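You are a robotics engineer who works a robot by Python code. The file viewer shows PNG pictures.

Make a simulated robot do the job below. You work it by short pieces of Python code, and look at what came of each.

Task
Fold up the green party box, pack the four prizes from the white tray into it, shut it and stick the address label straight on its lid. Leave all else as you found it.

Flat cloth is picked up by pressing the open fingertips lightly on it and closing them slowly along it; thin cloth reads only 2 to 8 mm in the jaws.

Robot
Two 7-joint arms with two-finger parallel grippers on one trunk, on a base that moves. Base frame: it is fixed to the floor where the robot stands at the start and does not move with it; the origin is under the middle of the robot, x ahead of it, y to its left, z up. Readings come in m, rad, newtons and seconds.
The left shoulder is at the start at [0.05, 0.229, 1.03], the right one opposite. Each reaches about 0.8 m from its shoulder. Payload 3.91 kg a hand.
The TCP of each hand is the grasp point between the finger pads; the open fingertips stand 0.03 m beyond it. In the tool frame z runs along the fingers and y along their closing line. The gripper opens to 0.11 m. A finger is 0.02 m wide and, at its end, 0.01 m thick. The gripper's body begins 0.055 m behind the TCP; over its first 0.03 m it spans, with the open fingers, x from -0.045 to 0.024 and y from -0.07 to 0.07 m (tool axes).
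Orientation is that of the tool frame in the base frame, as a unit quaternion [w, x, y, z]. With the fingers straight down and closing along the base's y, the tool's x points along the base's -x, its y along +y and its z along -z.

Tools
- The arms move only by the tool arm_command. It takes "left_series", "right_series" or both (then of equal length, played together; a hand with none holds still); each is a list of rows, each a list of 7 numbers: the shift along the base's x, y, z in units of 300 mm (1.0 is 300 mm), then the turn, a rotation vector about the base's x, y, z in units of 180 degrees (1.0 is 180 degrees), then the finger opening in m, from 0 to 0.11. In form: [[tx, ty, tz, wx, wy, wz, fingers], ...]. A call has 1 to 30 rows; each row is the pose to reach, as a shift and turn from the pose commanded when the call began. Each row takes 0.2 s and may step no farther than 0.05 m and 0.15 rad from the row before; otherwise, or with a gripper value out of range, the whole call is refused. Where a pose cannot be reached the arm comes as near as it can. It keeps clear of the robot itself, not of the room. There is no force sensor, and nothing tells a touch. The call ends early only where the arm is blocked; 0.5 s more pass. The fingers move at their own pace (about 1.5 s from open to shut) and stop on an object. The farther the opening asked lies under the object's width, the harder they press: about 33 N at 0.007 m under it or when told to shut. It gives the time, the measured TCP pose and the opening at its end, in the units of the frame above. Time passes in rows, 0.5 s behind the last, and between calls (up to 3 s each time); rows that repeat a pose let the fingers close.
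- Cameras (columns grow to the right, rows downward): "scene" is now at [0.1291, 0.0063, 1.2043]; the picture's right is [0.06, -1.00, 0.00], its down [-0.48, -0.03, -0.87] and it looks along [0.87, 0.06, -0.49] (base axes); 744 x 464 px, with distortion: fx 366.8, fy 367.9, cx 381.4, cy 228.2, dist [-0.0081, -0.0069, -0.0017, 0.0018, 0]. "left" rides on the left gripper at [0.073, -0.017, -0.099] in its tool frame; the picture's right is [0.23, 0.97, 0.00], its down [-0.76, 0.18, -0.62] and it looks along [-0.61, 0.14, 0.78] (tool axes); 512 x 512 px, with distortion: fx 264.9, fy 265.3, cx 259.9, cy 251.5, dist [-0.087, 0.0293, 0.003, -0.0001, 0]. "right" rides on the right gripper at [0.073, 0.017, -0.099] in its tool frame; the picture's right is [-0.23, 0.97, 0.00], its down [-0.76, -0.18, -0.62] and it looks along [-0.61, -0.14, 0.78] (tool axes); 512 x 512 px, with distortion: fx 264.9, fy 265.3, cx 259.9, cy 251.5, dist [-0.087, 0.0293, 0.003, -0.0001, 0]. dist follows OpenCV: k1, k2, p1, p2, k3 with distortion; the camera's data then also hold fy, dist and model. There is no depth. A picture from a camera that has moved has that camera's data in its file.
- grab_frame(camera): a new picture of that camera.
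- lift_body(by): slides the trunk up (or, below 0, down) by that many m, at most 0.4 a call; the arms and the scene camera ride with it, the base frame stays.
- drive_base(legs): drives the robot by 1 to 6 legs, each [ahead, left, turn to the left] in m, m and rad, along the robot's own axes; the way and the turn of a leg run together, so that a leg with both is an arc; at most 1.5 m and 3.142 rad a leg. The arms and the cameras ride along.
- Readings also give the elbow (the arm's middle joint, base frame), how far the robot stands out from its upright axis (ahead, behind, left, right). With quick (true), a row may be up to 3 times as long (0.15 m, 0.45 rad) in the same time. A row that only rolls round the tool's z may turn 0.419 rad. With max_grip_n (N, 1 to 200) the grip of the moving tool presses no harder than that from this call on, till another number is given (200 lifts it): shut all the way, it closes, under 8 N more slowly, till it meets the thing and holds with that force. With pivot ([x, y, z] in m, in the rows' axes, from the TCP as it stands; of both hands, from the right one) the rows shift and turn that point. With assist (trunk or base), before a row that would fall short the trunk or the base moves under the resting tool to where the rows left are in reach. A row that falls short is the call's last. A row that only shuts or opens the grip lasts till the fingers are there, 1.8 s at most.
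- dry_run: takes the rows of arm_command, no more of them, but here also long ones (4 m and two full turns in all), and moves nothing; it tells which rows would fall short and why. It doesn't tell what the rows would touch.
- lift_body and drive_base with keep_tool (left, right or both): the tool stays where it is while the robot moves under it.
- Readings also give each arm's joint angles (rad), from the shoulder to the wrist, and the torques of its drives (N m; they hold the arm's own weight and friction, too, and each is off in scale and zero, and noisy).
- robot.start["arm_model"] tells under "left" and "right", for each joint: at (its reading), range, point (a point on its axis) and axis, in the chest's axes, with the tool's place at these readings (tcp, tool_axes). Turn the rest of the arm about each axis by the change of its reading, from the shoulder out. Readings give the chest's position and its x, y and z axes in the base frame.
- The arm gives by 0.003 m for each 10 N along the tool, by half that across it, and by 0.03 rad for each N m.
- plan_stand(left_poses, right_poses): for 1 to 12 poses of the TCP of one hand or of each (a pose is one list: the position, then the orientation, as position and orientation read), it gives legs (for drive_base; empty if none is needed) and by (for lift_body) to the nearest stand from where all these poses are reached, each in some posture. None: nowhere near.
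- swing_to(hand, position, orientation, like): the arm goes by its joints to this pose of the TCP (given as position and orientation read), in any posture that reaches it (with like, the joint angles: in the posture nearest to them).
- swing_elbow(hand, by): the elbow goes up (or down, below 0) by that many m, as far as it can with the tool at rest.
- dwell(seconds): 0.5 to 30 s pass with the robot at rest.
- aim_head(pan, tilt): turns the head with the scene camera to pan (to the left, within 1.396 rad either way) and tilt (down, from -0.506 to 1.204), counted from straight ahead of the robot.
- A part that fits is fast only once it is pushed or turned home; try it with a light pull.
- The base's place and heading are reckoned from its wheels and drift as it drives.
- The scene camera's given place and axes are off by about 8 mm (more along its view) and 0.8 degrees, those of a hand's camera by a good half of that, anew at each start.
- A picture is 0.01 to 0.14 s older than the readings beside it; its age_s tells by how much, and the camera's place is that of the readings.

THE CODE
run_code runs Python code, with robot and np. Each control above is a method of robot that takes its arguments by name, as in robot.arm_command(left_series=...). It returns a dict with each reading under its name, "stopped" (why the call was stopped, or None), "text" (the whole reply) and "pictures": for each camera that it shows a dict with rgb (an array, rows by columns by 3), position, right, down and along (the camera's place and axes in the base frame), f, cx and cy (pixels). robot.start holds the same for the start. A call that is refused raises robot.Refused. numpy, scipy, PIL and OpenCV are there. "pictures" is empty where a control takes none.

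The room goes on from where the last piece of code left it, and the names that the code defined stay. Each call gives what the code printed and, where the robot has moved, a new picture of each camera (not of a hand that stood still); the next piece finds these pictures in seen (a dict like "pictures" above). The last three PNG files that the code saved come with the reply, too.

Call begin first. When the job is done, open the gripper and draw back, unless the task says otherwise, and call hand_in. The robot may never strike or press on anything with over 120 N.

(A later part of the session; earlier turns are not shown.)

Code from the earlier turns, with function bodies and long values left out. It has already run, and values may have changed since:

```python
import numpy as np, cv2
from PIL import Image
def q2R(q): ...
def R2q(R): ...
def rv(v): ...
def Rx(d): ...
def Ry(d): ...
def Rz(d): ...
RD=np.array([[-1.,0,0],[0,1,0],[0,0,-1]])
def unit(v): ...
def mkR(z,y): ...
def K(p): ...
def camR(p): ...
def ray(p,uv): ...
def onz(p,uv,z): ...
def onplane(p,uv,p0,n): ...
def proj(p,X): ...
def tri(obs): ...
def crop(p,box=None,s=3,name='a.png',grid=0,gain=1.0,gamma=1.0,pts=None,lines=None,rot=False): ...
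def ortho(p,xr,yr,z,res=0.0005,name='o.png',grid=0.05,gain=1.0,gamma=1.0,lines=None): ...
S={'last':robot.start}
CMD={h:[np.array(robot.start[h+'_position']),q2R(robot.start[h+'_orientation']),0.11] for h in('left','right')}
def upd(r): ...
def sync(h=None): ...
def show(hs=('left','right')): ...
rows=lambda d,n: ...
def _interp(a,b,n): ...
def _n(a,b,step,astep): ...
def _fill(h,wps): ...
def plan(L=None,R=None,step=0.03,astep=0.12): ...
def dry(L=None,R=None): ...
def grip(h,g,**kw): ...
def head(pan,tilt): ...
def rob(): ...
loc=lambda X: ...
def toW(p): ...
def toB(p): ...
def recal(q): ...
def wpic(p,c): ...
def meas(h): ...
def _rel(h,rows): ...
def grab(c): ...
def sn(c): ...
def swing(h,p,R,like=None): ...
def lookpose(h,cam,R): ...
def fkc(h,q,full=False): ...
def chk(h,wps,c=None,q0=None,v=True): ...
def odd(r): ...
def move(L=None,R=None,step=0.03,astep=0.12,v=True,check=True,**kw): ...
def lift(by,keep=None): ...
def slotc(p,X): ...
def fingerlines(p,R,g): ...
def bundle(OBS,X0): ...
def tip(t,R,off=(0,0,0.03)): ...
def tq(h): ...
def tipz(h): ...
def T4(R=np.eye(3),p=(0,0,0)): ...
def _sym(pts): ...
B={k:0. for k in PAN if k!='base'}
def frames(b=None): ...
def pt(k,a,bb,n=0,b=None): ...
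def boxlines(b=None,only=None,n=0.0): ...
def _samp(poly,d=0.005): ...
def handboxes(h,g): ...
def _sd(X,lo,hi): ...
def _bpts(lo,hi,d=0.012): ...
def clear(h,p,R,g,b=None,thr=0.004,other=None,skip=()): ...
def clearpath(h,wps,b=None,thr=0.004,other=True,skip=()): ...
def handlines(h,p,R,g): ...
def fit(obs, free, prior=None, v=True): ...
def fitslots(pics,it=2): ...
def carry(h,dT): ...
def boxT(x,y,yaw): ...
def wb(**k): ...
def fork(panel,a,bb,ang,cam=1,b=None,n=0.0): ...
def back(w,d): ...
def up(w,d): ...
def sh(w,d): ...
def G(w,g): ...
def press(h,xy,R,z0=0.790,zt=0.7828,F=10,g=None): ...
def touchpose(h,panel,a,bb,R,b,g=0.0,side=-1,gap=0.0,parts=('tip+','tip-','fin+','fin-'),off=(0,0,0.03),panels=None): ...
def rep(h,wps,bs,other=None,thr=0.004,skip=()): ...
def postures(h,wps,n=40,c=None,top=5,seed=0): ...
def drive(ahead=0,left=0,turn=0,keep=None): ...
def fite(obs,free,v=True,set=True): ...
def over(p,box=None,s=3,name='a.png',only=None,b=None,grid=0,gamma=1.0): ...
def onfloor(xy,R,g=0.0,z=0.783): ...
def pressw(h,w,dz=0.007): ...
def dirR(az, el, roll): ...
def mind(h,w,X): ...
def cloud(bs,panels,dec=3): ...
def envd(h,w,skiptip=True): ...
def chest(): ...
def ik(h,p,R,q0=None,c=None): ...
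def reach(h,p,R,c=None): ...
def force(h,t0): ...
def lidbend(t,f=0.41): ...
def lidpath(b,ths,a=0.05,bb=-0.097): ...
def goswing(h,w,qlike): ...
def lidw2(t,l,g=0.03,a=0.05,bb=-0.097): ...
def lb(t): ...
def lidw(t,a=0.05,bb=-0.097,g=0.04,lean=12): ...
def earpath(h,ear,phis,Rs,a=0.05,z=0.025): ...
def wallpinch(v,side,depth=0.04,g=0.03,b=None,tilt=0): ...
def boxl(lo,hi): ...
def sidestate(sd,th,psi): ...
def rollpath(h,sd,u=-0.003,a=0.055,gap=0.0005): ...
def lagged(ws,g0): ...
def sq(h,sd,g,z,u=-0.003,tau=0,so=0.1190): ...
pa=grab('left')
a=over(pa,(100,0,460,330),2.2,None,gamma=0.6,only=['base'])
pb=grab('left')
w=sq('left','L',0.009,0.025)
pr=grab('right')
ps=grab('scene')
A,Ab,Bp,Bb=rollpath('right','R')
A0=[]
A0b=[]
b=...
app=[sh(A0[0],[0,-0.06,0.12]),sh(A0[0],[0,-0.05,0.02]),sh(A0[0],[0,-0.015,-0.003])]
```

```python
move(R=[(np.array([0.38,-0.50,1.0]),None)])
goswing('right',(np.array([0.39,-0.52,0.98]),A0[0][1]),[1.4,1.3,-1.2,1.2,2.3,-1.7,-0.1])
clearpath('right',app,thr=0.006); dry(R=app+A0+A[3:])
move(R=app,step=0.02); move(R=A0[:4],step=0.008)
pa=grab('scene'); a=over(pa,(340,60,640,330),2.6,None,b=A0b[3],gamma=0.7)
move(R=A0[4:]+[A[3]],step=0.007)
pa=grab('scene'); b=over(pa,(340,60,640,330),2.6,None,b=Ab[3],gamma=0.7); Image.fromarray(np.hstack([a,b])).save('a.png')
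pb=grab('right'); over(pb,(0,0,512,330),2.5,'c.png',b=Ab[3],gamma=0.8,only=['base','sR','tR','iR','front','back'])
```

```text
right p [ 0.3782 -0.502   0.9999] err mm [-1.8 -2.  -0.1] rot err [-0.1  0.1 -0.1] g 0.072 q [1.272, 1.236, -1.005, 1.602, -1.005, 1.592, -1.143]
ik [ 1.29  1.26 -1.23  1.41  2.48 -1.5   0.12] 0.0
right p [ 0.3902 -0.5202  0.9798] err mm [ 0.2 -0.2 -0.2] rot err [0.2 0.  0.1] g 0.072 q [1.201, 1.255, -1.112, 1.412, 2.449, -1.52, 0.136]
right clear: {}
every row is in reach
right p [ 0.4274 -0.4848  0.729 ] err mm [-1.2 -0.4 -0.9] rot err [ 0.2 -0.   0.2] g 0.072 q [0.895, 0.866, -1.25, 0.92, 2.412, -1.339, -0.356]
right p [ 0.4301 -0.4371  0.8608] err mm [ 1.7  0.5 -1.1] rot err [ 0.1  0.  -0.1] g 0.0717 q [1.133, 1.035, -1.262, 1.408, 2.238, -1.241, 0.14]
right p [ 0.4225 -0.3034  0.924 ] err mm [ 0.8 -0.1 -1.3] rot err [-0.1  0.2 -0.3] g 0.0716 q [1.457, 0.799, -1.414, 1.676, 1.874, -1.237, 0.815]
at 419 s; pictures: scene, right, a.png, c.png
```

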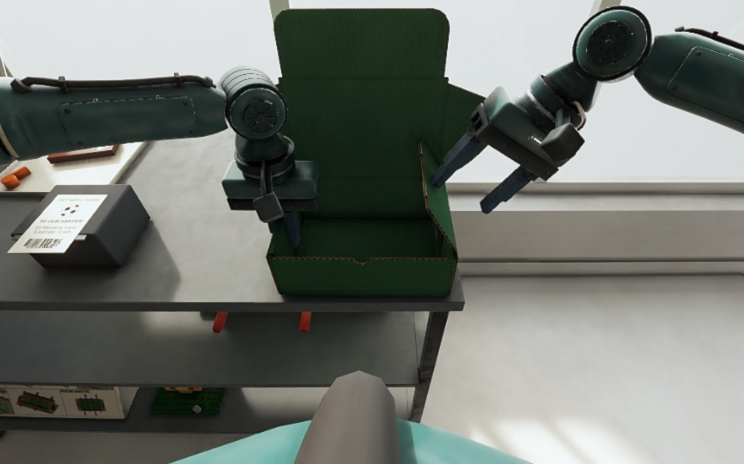

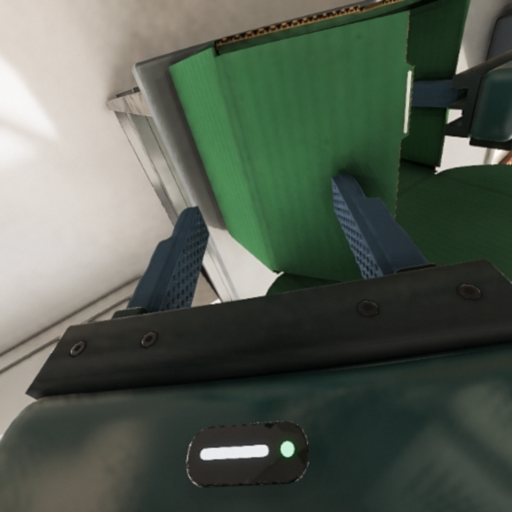

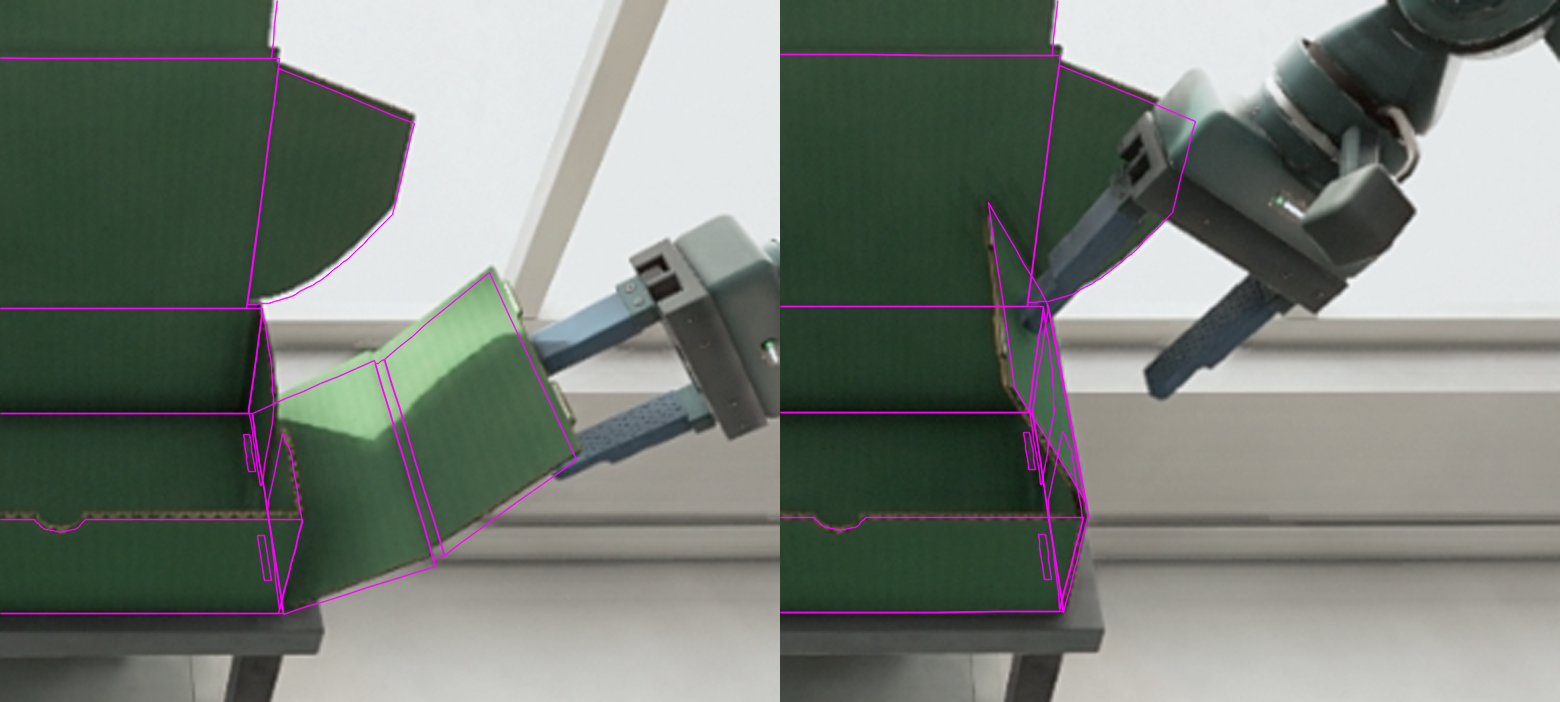

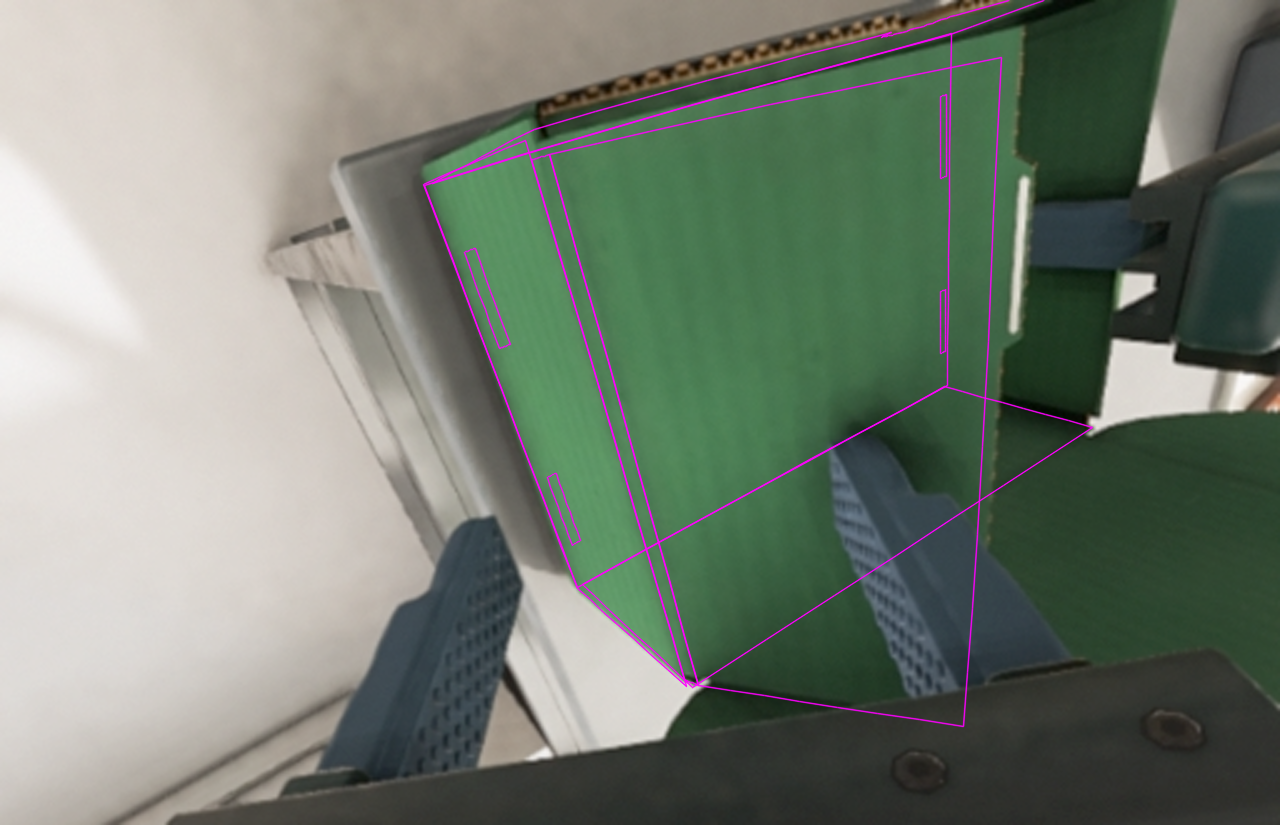

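```python
move(R=A[4:],step=0.006)
pa=grab('scene'); over(pa,(300,100,560,330),3,'a.png',b=Ab[-1],gamma=0.7); pb=grab('right'); over(pb,(0,0,512,330),3,'c.png',b=Ab[-1],gamma=0.7,grid=20,only=['base','sR','tR','iR'])
```

```text
right p [ 0.4228 -0.2691  0.8776] err mm [1.2 0.3 1.1] rot err [ 0.1  0.2 -0.1] g 0.0721 q [1.374, 0.712, -1.449, 1.649, 1.787, -1.141, 0.84]
at 422 s; pictures: scene, right, a.png, c.png
```

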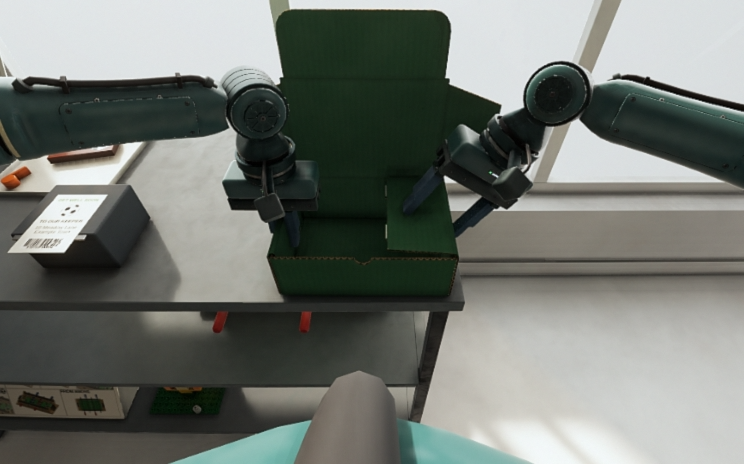

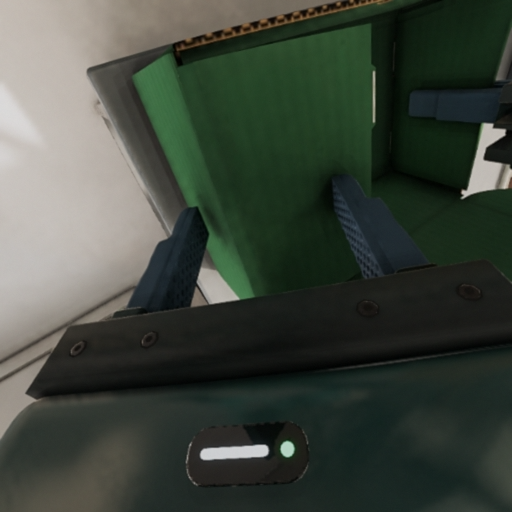

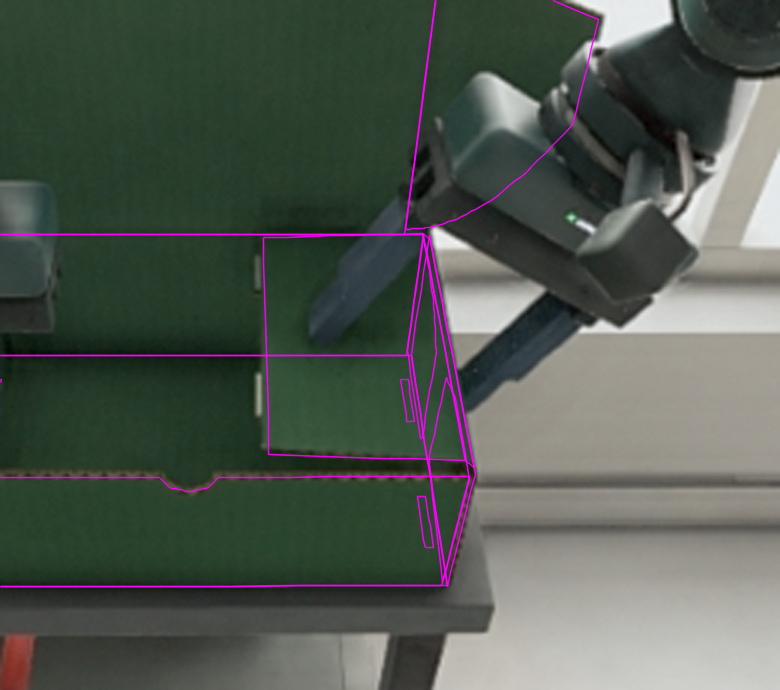

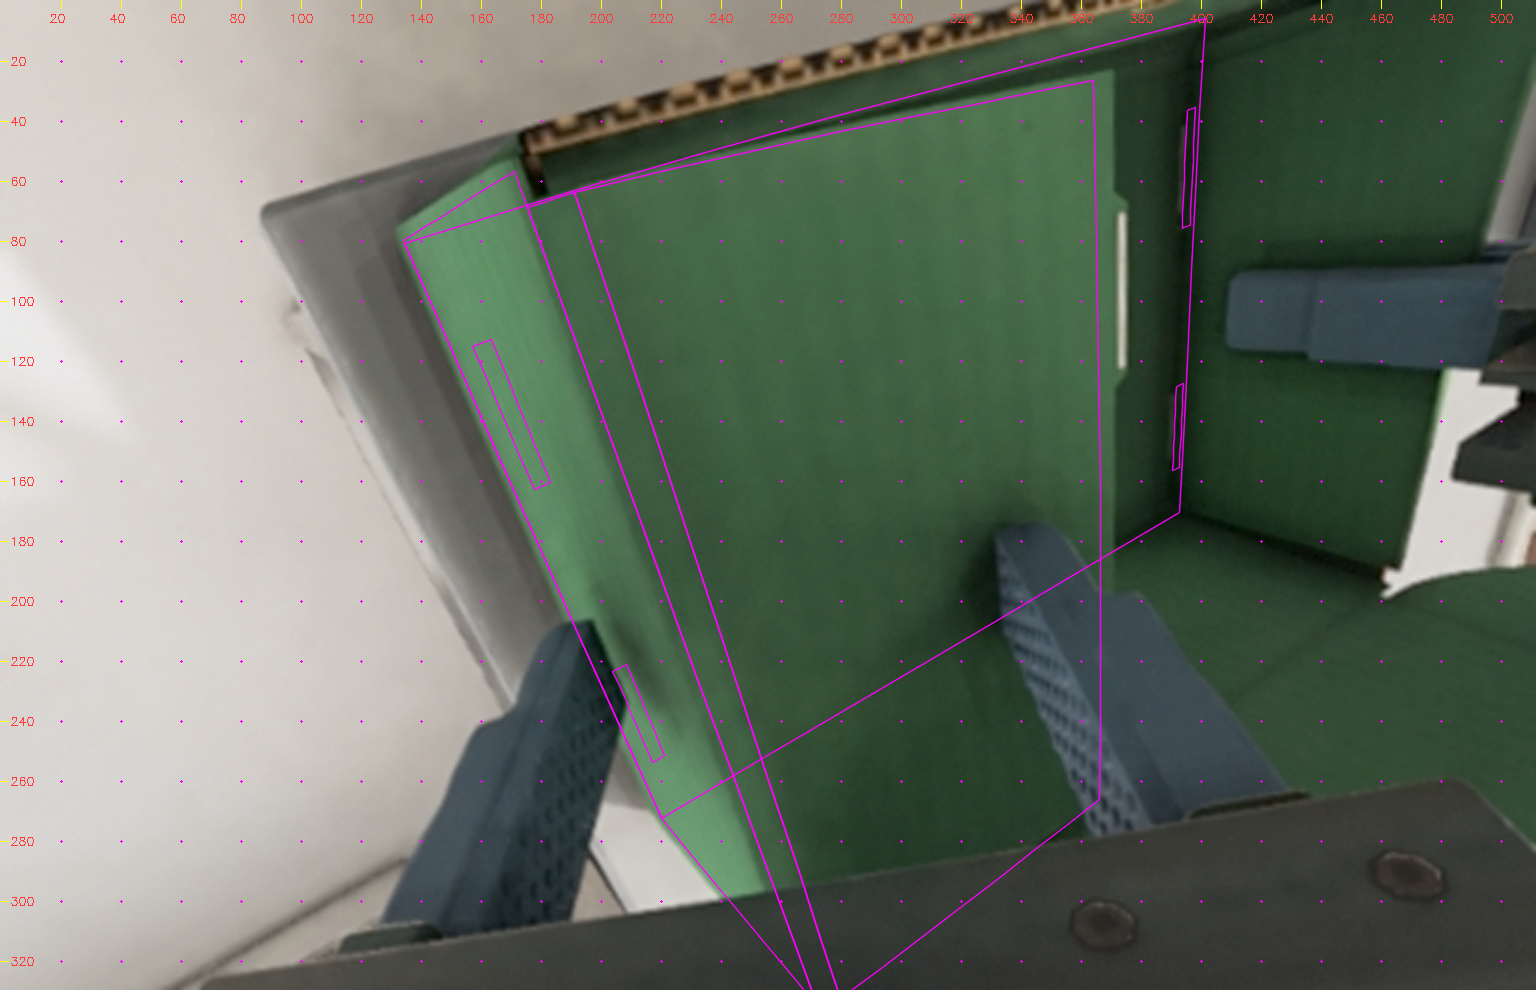

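```python
move(R=lagged(Bp[:13],0.072),step=0.01)
move(R=[sq('right','R',0.036,0.025),sq('right','R',0.04,0.015),sq('right','R',0.04,0.008)],step=0.003)
move(R=lagged([sq('right','R',g,0.008) for g in(0.036,0.032,0.028,0.024,0.02)],0.04),step=0.01)
grip('right',0.0)
if S['last']['right_grip_width']<0.011:
    w=sq('right','R',0.009,0.008); move(R=[G(w,0.0),None],step=0.002)
pb=grab('right'); over(pb,(60,0,460,330),2.5,'a.png',gamma=0.6,only=['base'])
```

```text
right p [ 0.4214 -0.2656  0.8489] err mm [-0.1 -1.   1.3] rot err [-0.1 -0.1 -0.2] g 0.0328 q [1.531, 0.436, -1.672, 1.553, 1.532, -1.454, 1.114]
right p [ 0.4223 -0.262   0.8216] err mm [ 0.8 -1.1  1.1] rot err [-0.1 -0.1 -0.1] g 0.0402 q [1.522, 0.415, -1.735, 1.529, 1.531, -1.388, 1.114]
right p [ 0.4216 -0.2715  0.8222] err mm [ 0.  -0.7  1.7] rot err [ 0.8 -0.2 -0.1] g 0.0225 q [1.52, 0.456, -1.728, 1.559, 1.529, -1.379, 1.103]
right p [ 0.4224 -0.2748  0.8228] err mm [ 0.8 -4.   2.3] rot err [-0.1 -0.2 -0.2] g 0.0088 q [1.522, 0.456, -1.731, 1.559, 1.524, -1.389, 1.105]
right p [ 0.4213 -0.2777  0.8226] err mm [-0.3 -1.3  2.1] rot err [-0.  -0.1 -0.2] g 0.0088 q [1.522, 0.464, -1.73, 1.564, 1.524, -1.388, 1.098]
at 432 s; pictures: scene, right, a.png
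```

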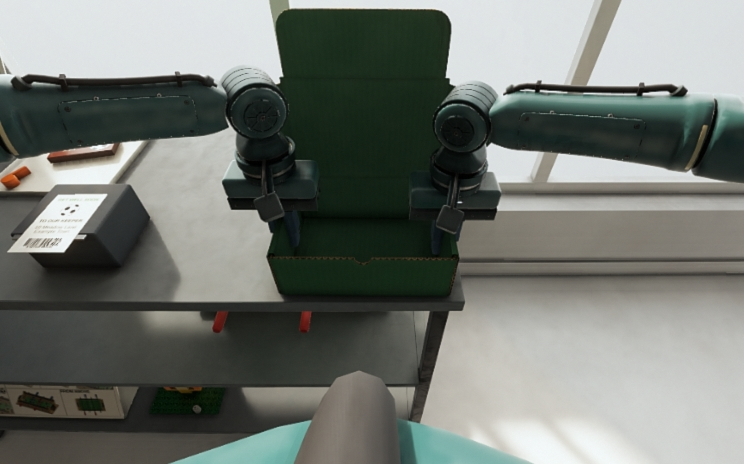

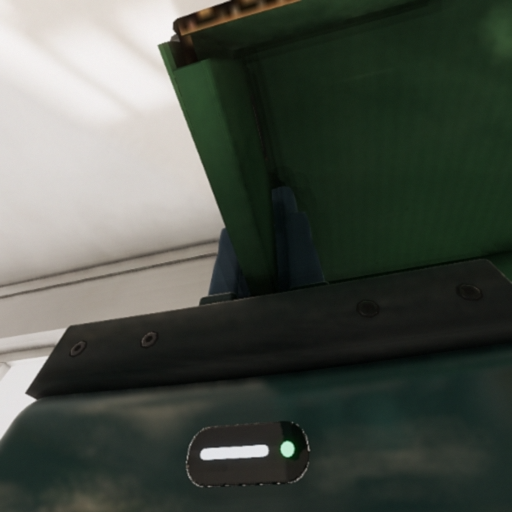

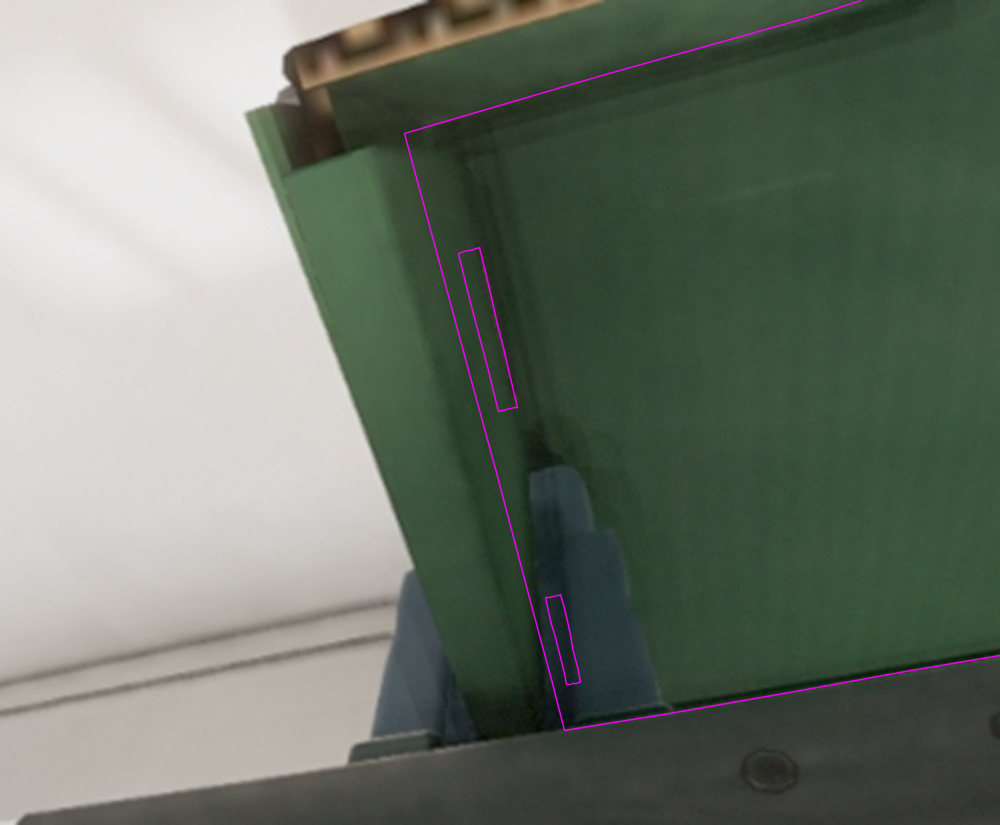

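```python
move(R=[G(w,0.016),None]); move(R=[G(w,0.05),None]); move(R=[G(up(w,0.03),0.05)],step=0.01); B.update(sR=90,tR=90,iR=90)
pb=grab('right'); crop(pb,(60,0,460,330),3,'a.png',gamma=0.55)
```

```text
right p [ 0.4214 -0.277   0.8213] err mm [-0.2 -0.6  0.8] rot err [-0.1 -0.1 -0.2] g 0.0158 q [1.52, 0.464, -1.731, 1.564, 1.522, -1.386, 1.1]
right p [ 0.4215 -0.277   0.8214] err mm [-0.1 -0.7  0.9] rot err [-0.1 -0.1 -0.2] g 0.0496 q [1.52, 0.464, -1.731, 1.564, 1.522, -1.386, 1.1]
right p [ 0.4224 -0.2755  0.8497] err mm [ 0.8  0.8 -0.8] rot err [-0.  -0.1 -0.2] g 0.0496 q [1.562, 0.473, -1.696, 1.581, 1.559, -1.44, 1.101]
at 435 s; pictures: scene, right, a.png
```

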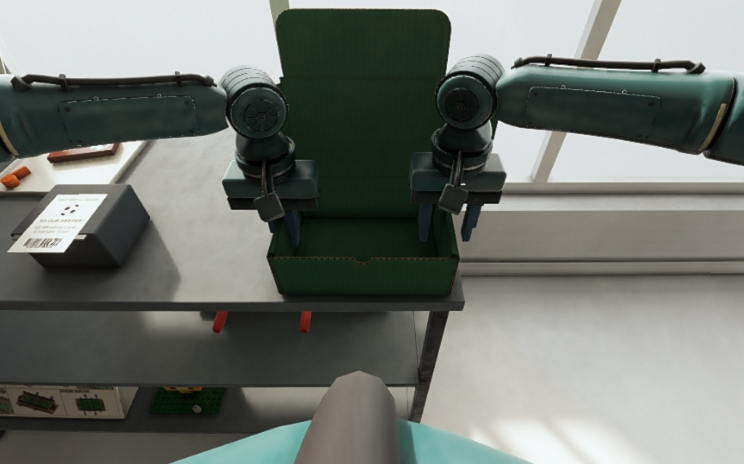

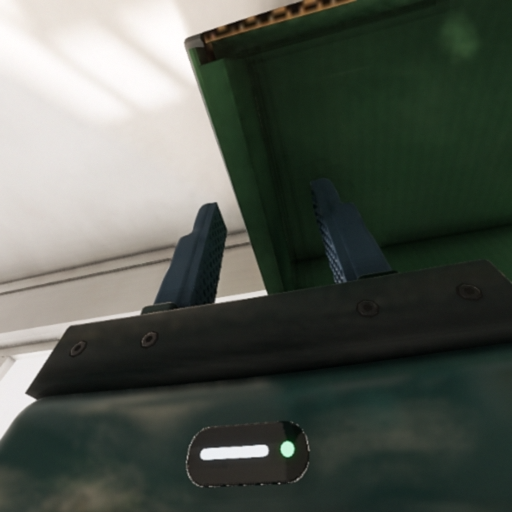

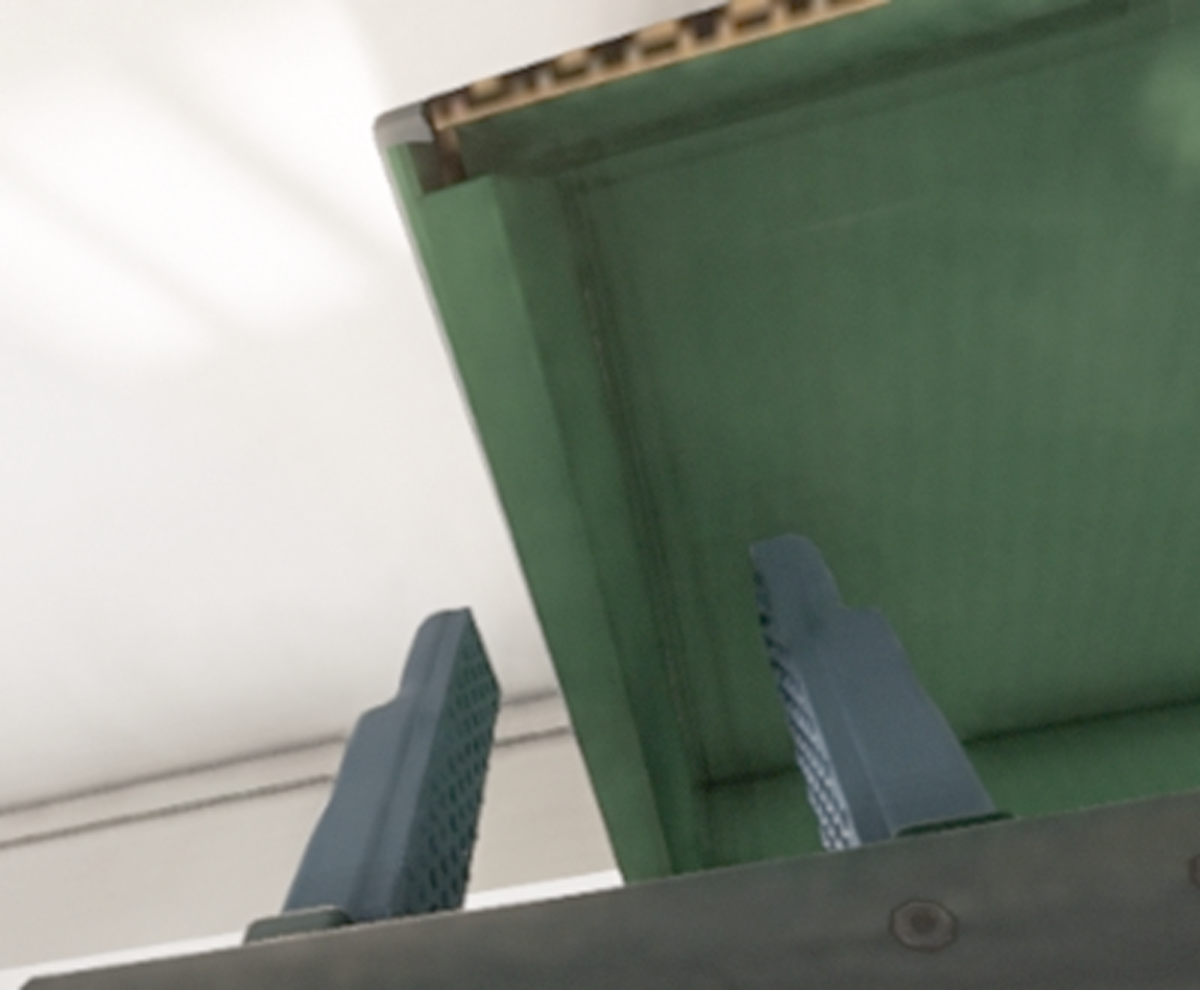

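```python
move(R=[up(CMD['right'],0.08),sh(CMD['right'],[-0.06,-0.12,0.12])])
move(L=[up(carry('left',boxT(0.47,-0.05,0)),0.0005)],step=0.012); B.update(x=0.47,y=-0.05,yaw=0)
grip('left',0.04); move(L=[up(CMD['left'],0.08),sh(CMD['left'],[-0.08,0.08,0.16])])
ps=grab('scene'); over(ps,(100,0,500,300),3.5,'a.png',grid=20,gamma=0.7)
head(1.3,0.65); ps2=grab('scene'); crop(ps2,None,2,'b.png',grid=40)
```

```text
right p [ 0.361 -0.397  0.972] err mm [-0.6 -0.7  1.5] rot err [-0.  -0.2 -0.2] g 0.0496 q [1.777, 0.902, -1.576, 1.915, 1.74, -1.67, 1.012]
left p [0.4691 0.0663 0.8378] err mm [ 1.6  1.2 -0.2] rot err [-0.  -0.1  0.1] g 0.009 q [1.564, 0.74, -1.745, 1.443, 1.588, -1.391, 0.71]
left p [0.469  0.0664 0.8378] err mm [ 1.5  1.3 -0.2] rot err [-0.  -0.1  0.1] g 0.0397 q [1.564, 0.74, -1.745, 1.443, 1.587, -1.391, 0.712]
left p [0.3872 0.1452 1.0011] err mm [-0.3  0.1  3.1] rot err [-0.  -0.2  0.1] g 0.0397 q [1.847, 1.087, -1.599, 1.745, 1.733, -1.758, 0.679]
at 444 s; pictures: scene, right, left, a.png, b.png
```

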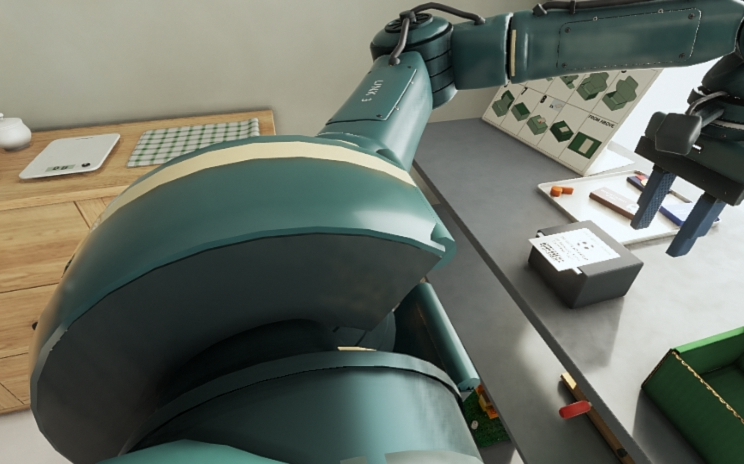

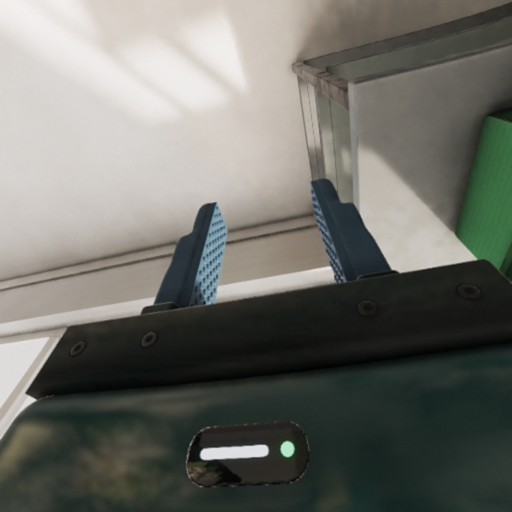

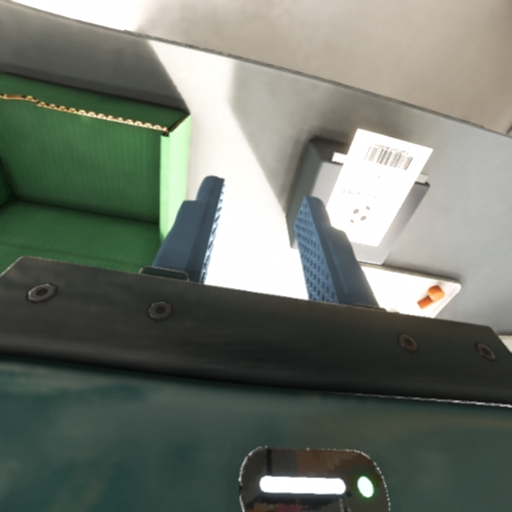

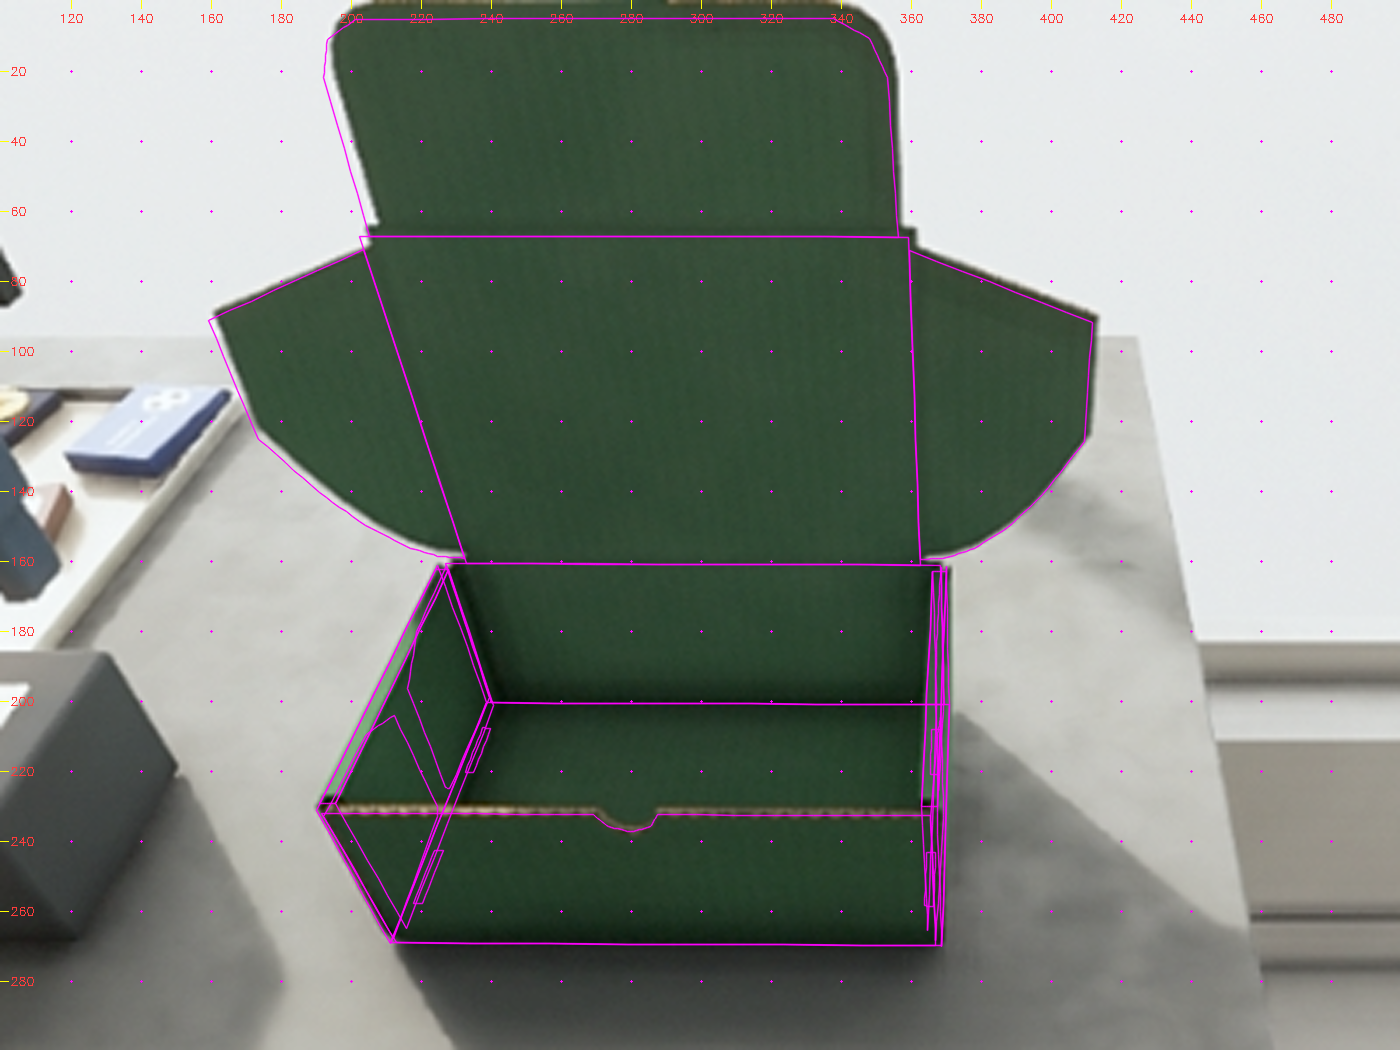

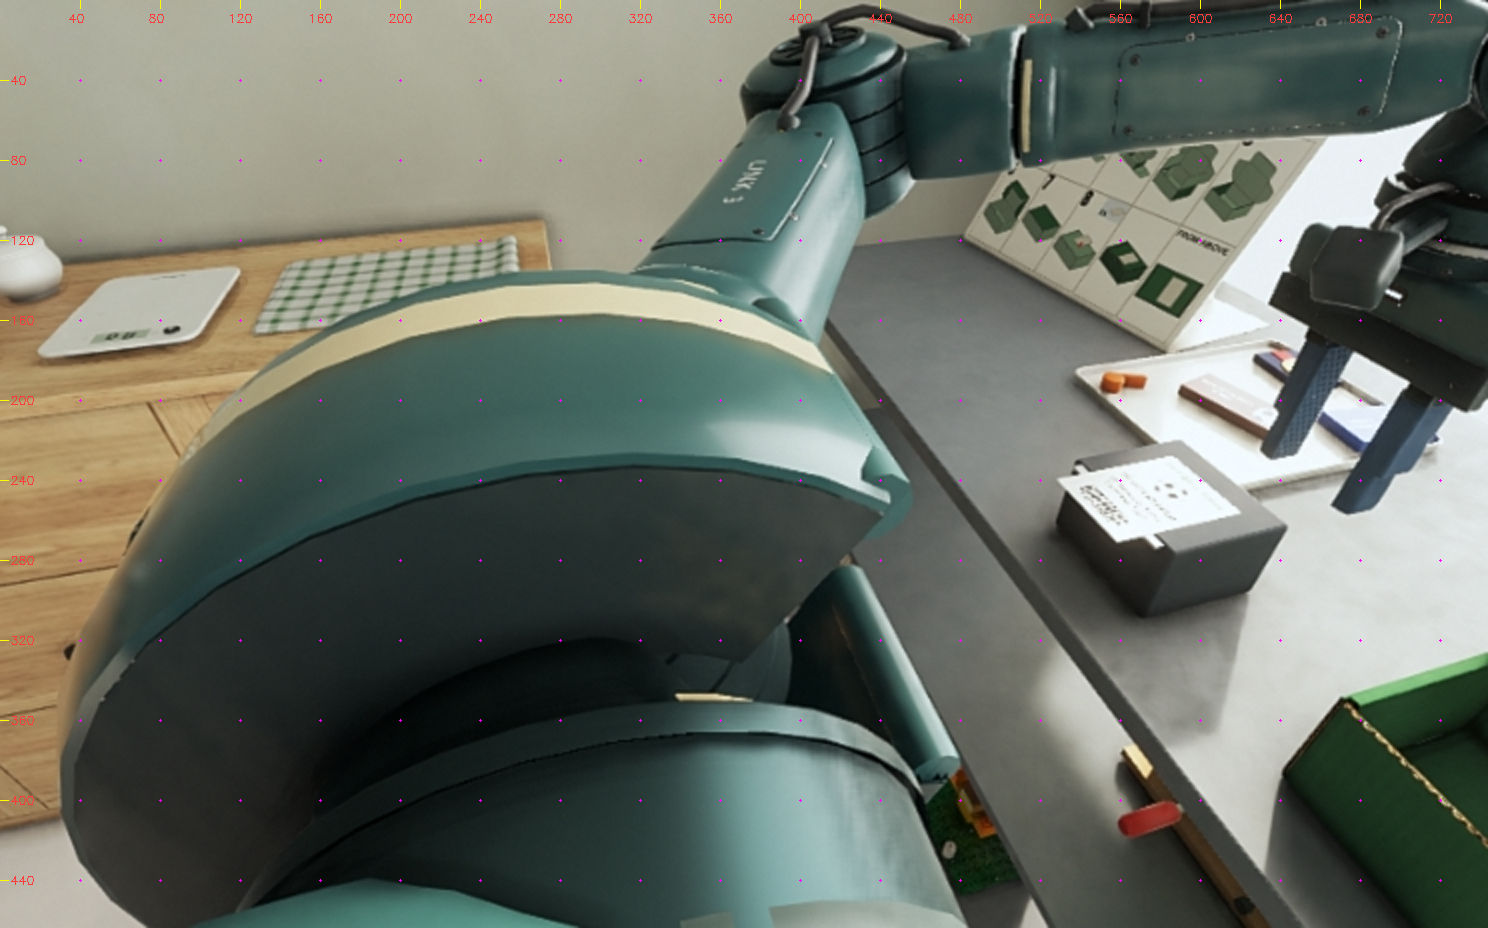

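```python
head(0.5,0.7); ps=grab('scene'); over(ps,None,2,'a.png'); show(); print(B); print(S['last']['text'])
```

```text
left p [0.3875 0.1451 1.0009] err mm [-0.   0.   2.9] rot err [-0.  -0.1  0.1] g 0.0397 q [1.847, 1.086, -1.6, 1.742, 1.733, -1.758, 0.679]
right p [ 0.3615 -0.3969  0.9715] err mm [-0.1 -0.6  1. ] rot err [-0.1 -0.1 -0.2] g 0.0496 q [1.772, 0.901, -1.581, 1.915, 1.735, -1.665, 1.012]
{'front': 88, 'back': 87, 'eFL': 89.5, 'eFR': 88.49931792241334, 'eBR': 90.69884051705051, 'eBL': 90.5, 'lid': 1.5, 'wR': 0.0, 'wL': 0.0, 'tuck': 0.0, 'sL': 90, 'tL': 90, 'iL': 90, 'sR': 90, 'tR': 90, 'iR': 90, 'x': 0.47, 'y': -0.05, 'yaw': 0, 'z': 0.7825, 'pitch': 0.0, 'roll': 0.0}
t: 446.0
left_position: [0.6957, -0.0233, 1.0009]
left_orientation: [0.001, -0.065, 0.998, 0.0]
left_grip_width: 0.0397
left_joint angles: [1.847, 1.086, -1.6, 1.742, 1.733, -1.758, 0.679]
left_joint torques: [11.55, -1.94, 6.04, -0.75, 0.02, -0.07, -0.21]
left_elbow: [0.435, 0.1135, 1.1326]
right_position: [0.7391, -0.5642, 0.9715]
right_orientation: [0.001, -0.065, 0.998, -0.001]
right_grip_width: 0.0496
right_joint angles: [1.772, 0.901, -1.581, 1.915, 1.735, -1.665, 1.012]
right_joint torques: [11.21, -0.91, 7.06, -1.22, -0.07, -0.04, 0.06]
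right_elbow: [0.5969, -0.8262, 1.1268]
trunk travel left (down, up): [-0.308, 0.195]
robot x, y, heading: [0.2897, -0.4045, 0.122]
stands out: [0.497, 0.295, 0.556, 0.521]
chest position: [0.2895, -0.4021, 1.0866]
chest axes: [[0.9925, 0.1222, 0.0], [-0.1222, 0.9925, 0.0], [0.0, 0.0, 1.0]]
head pan, tilt: [0.497, 0.7]
at 446 s; pictures: scene, a.png
```

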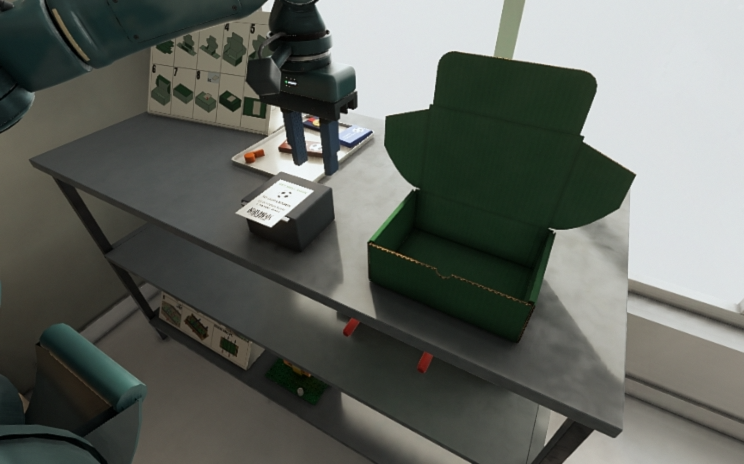

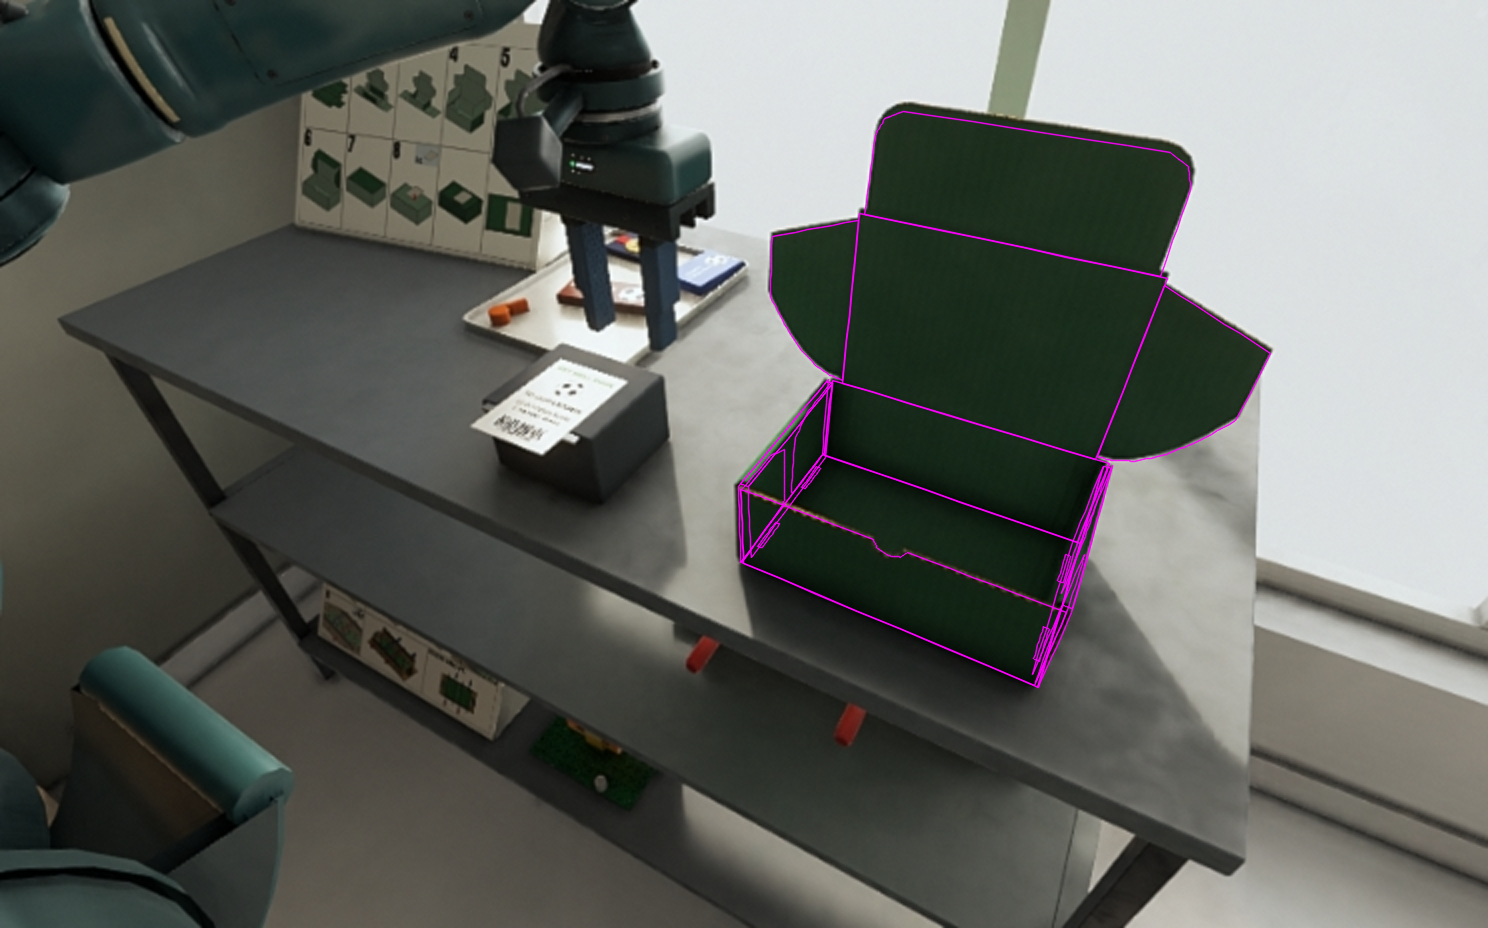

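```python
wp=[(np.array([0.27,0.17,1.02]),RD,0.04)]
chk('left',wp)
move(L=wp)
drive(0,0,np.radians(-55))
c,Rc=chest(); d=Rc.T@(np.array([-0.03,0.22,0])-np.array([c[0],c[1],0])); print(d)
drive(d[0],d[1],0)
head(1.15,0.6); show(); print(S['last']['stands out'])
```

```text
left worst err mm 0.0 max reach 0.404 q end [ 1.95  1.41 -1.53  2.13  1.85 -1.88  0.77]
left p [0.2701 0.171  1.0193] err mm [ 0.1  1.  -0.7] rot err [-0.  -0.3  0.1] g 0.0397 q [1.915, 1.421, -1.511, 2.136, 1.831, -1.871, 0.764]
chest [-0.0635 -0.179   1.0928] heading -0.978
[-0.3107  0.2525  0.    ]
chest [-0.0248  0.2173  1.0934] heading -0.972
left p [0.4531 0.1409 1.0205] err mm [ 1.4  1.7 -0.5] rot err [0. 0. 0.] g 0.0397 q [1.913, 1.419, -1.513, 2.135, 1.833, -1.873, 0.764]
right p [ 0.0383 -0.2576  0.971 ] err mm [-0.2  1.4 -0.2] rot err [0. 0. 0.] g 0.0496 q [1.765, 0.902, -1.587, 1.918, 1.726, -1.656, 1.012]
[0.474, 0.295, 0.595, 0.521]
at 455 s; pictures: scene, right, left
```

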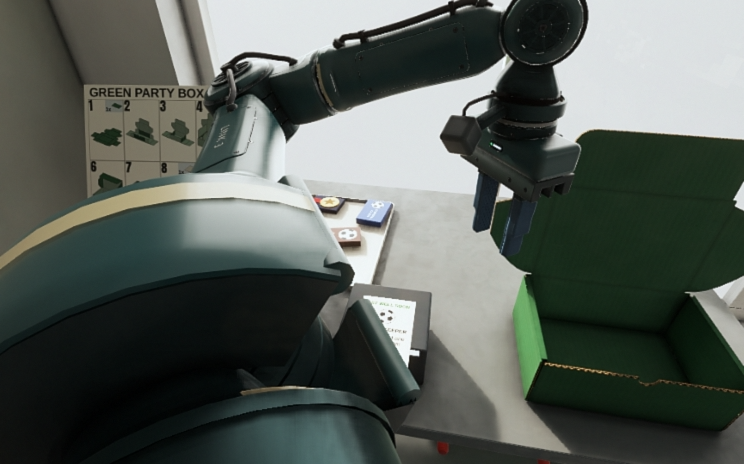

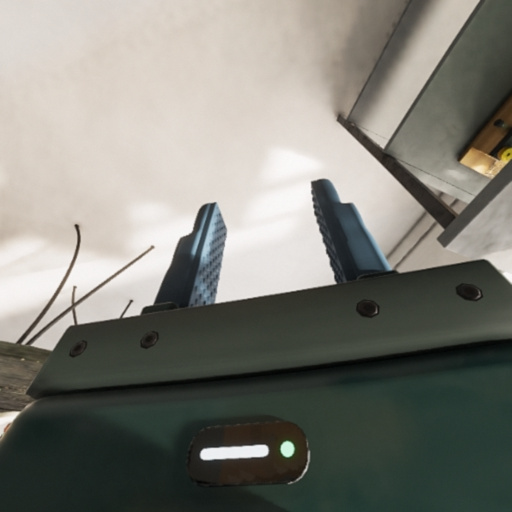

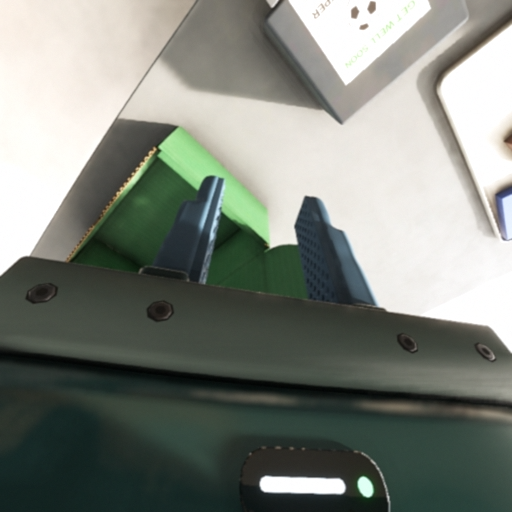

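```python
head(0.65,0.65); ps=grab('scene'); over(ps,(250,60,744,440),3,'a.png',grid=20)
print(S['last']['left_elbow'], toW(S['last']['left_elbow']))
for R,p in ((RD,(0.62,0.36,1.0)),(Ry(-20)@RD,(0.70,0.38,1.0)),(Ry(20)@RD,(0.62,0.38,1.0))):
    print(R[:,2]); chk('left',[(np.array([0.45,0.25,1.02]),RD,0.1),(np.array(p),R,0.1)])
```

```text
[0.7486, 0.2663, 1.1138] [0.4769 0.4256 1.1138]
[ 0.  0. -1.]
left worst err mm 0.0 max reach 0.442 q end [ 1.82  1.87 -1.43  1.65  1.53 -1.96  0.75]
[ 0.342   0.     -0.9397]
left worst err mm 0.0 max reach 0.457 q end [ 1.83  1.88 -1.46  1.58  1.28 -1.65  0.61]
[-0.342   0.     -0.9397]
left worst err mm 0.1 max reach 0.506 q end [ 1.    1.81 -0.9   1.32  1.86 -2.01  0.59]
at 456 s; pictures: scene, a.png
```

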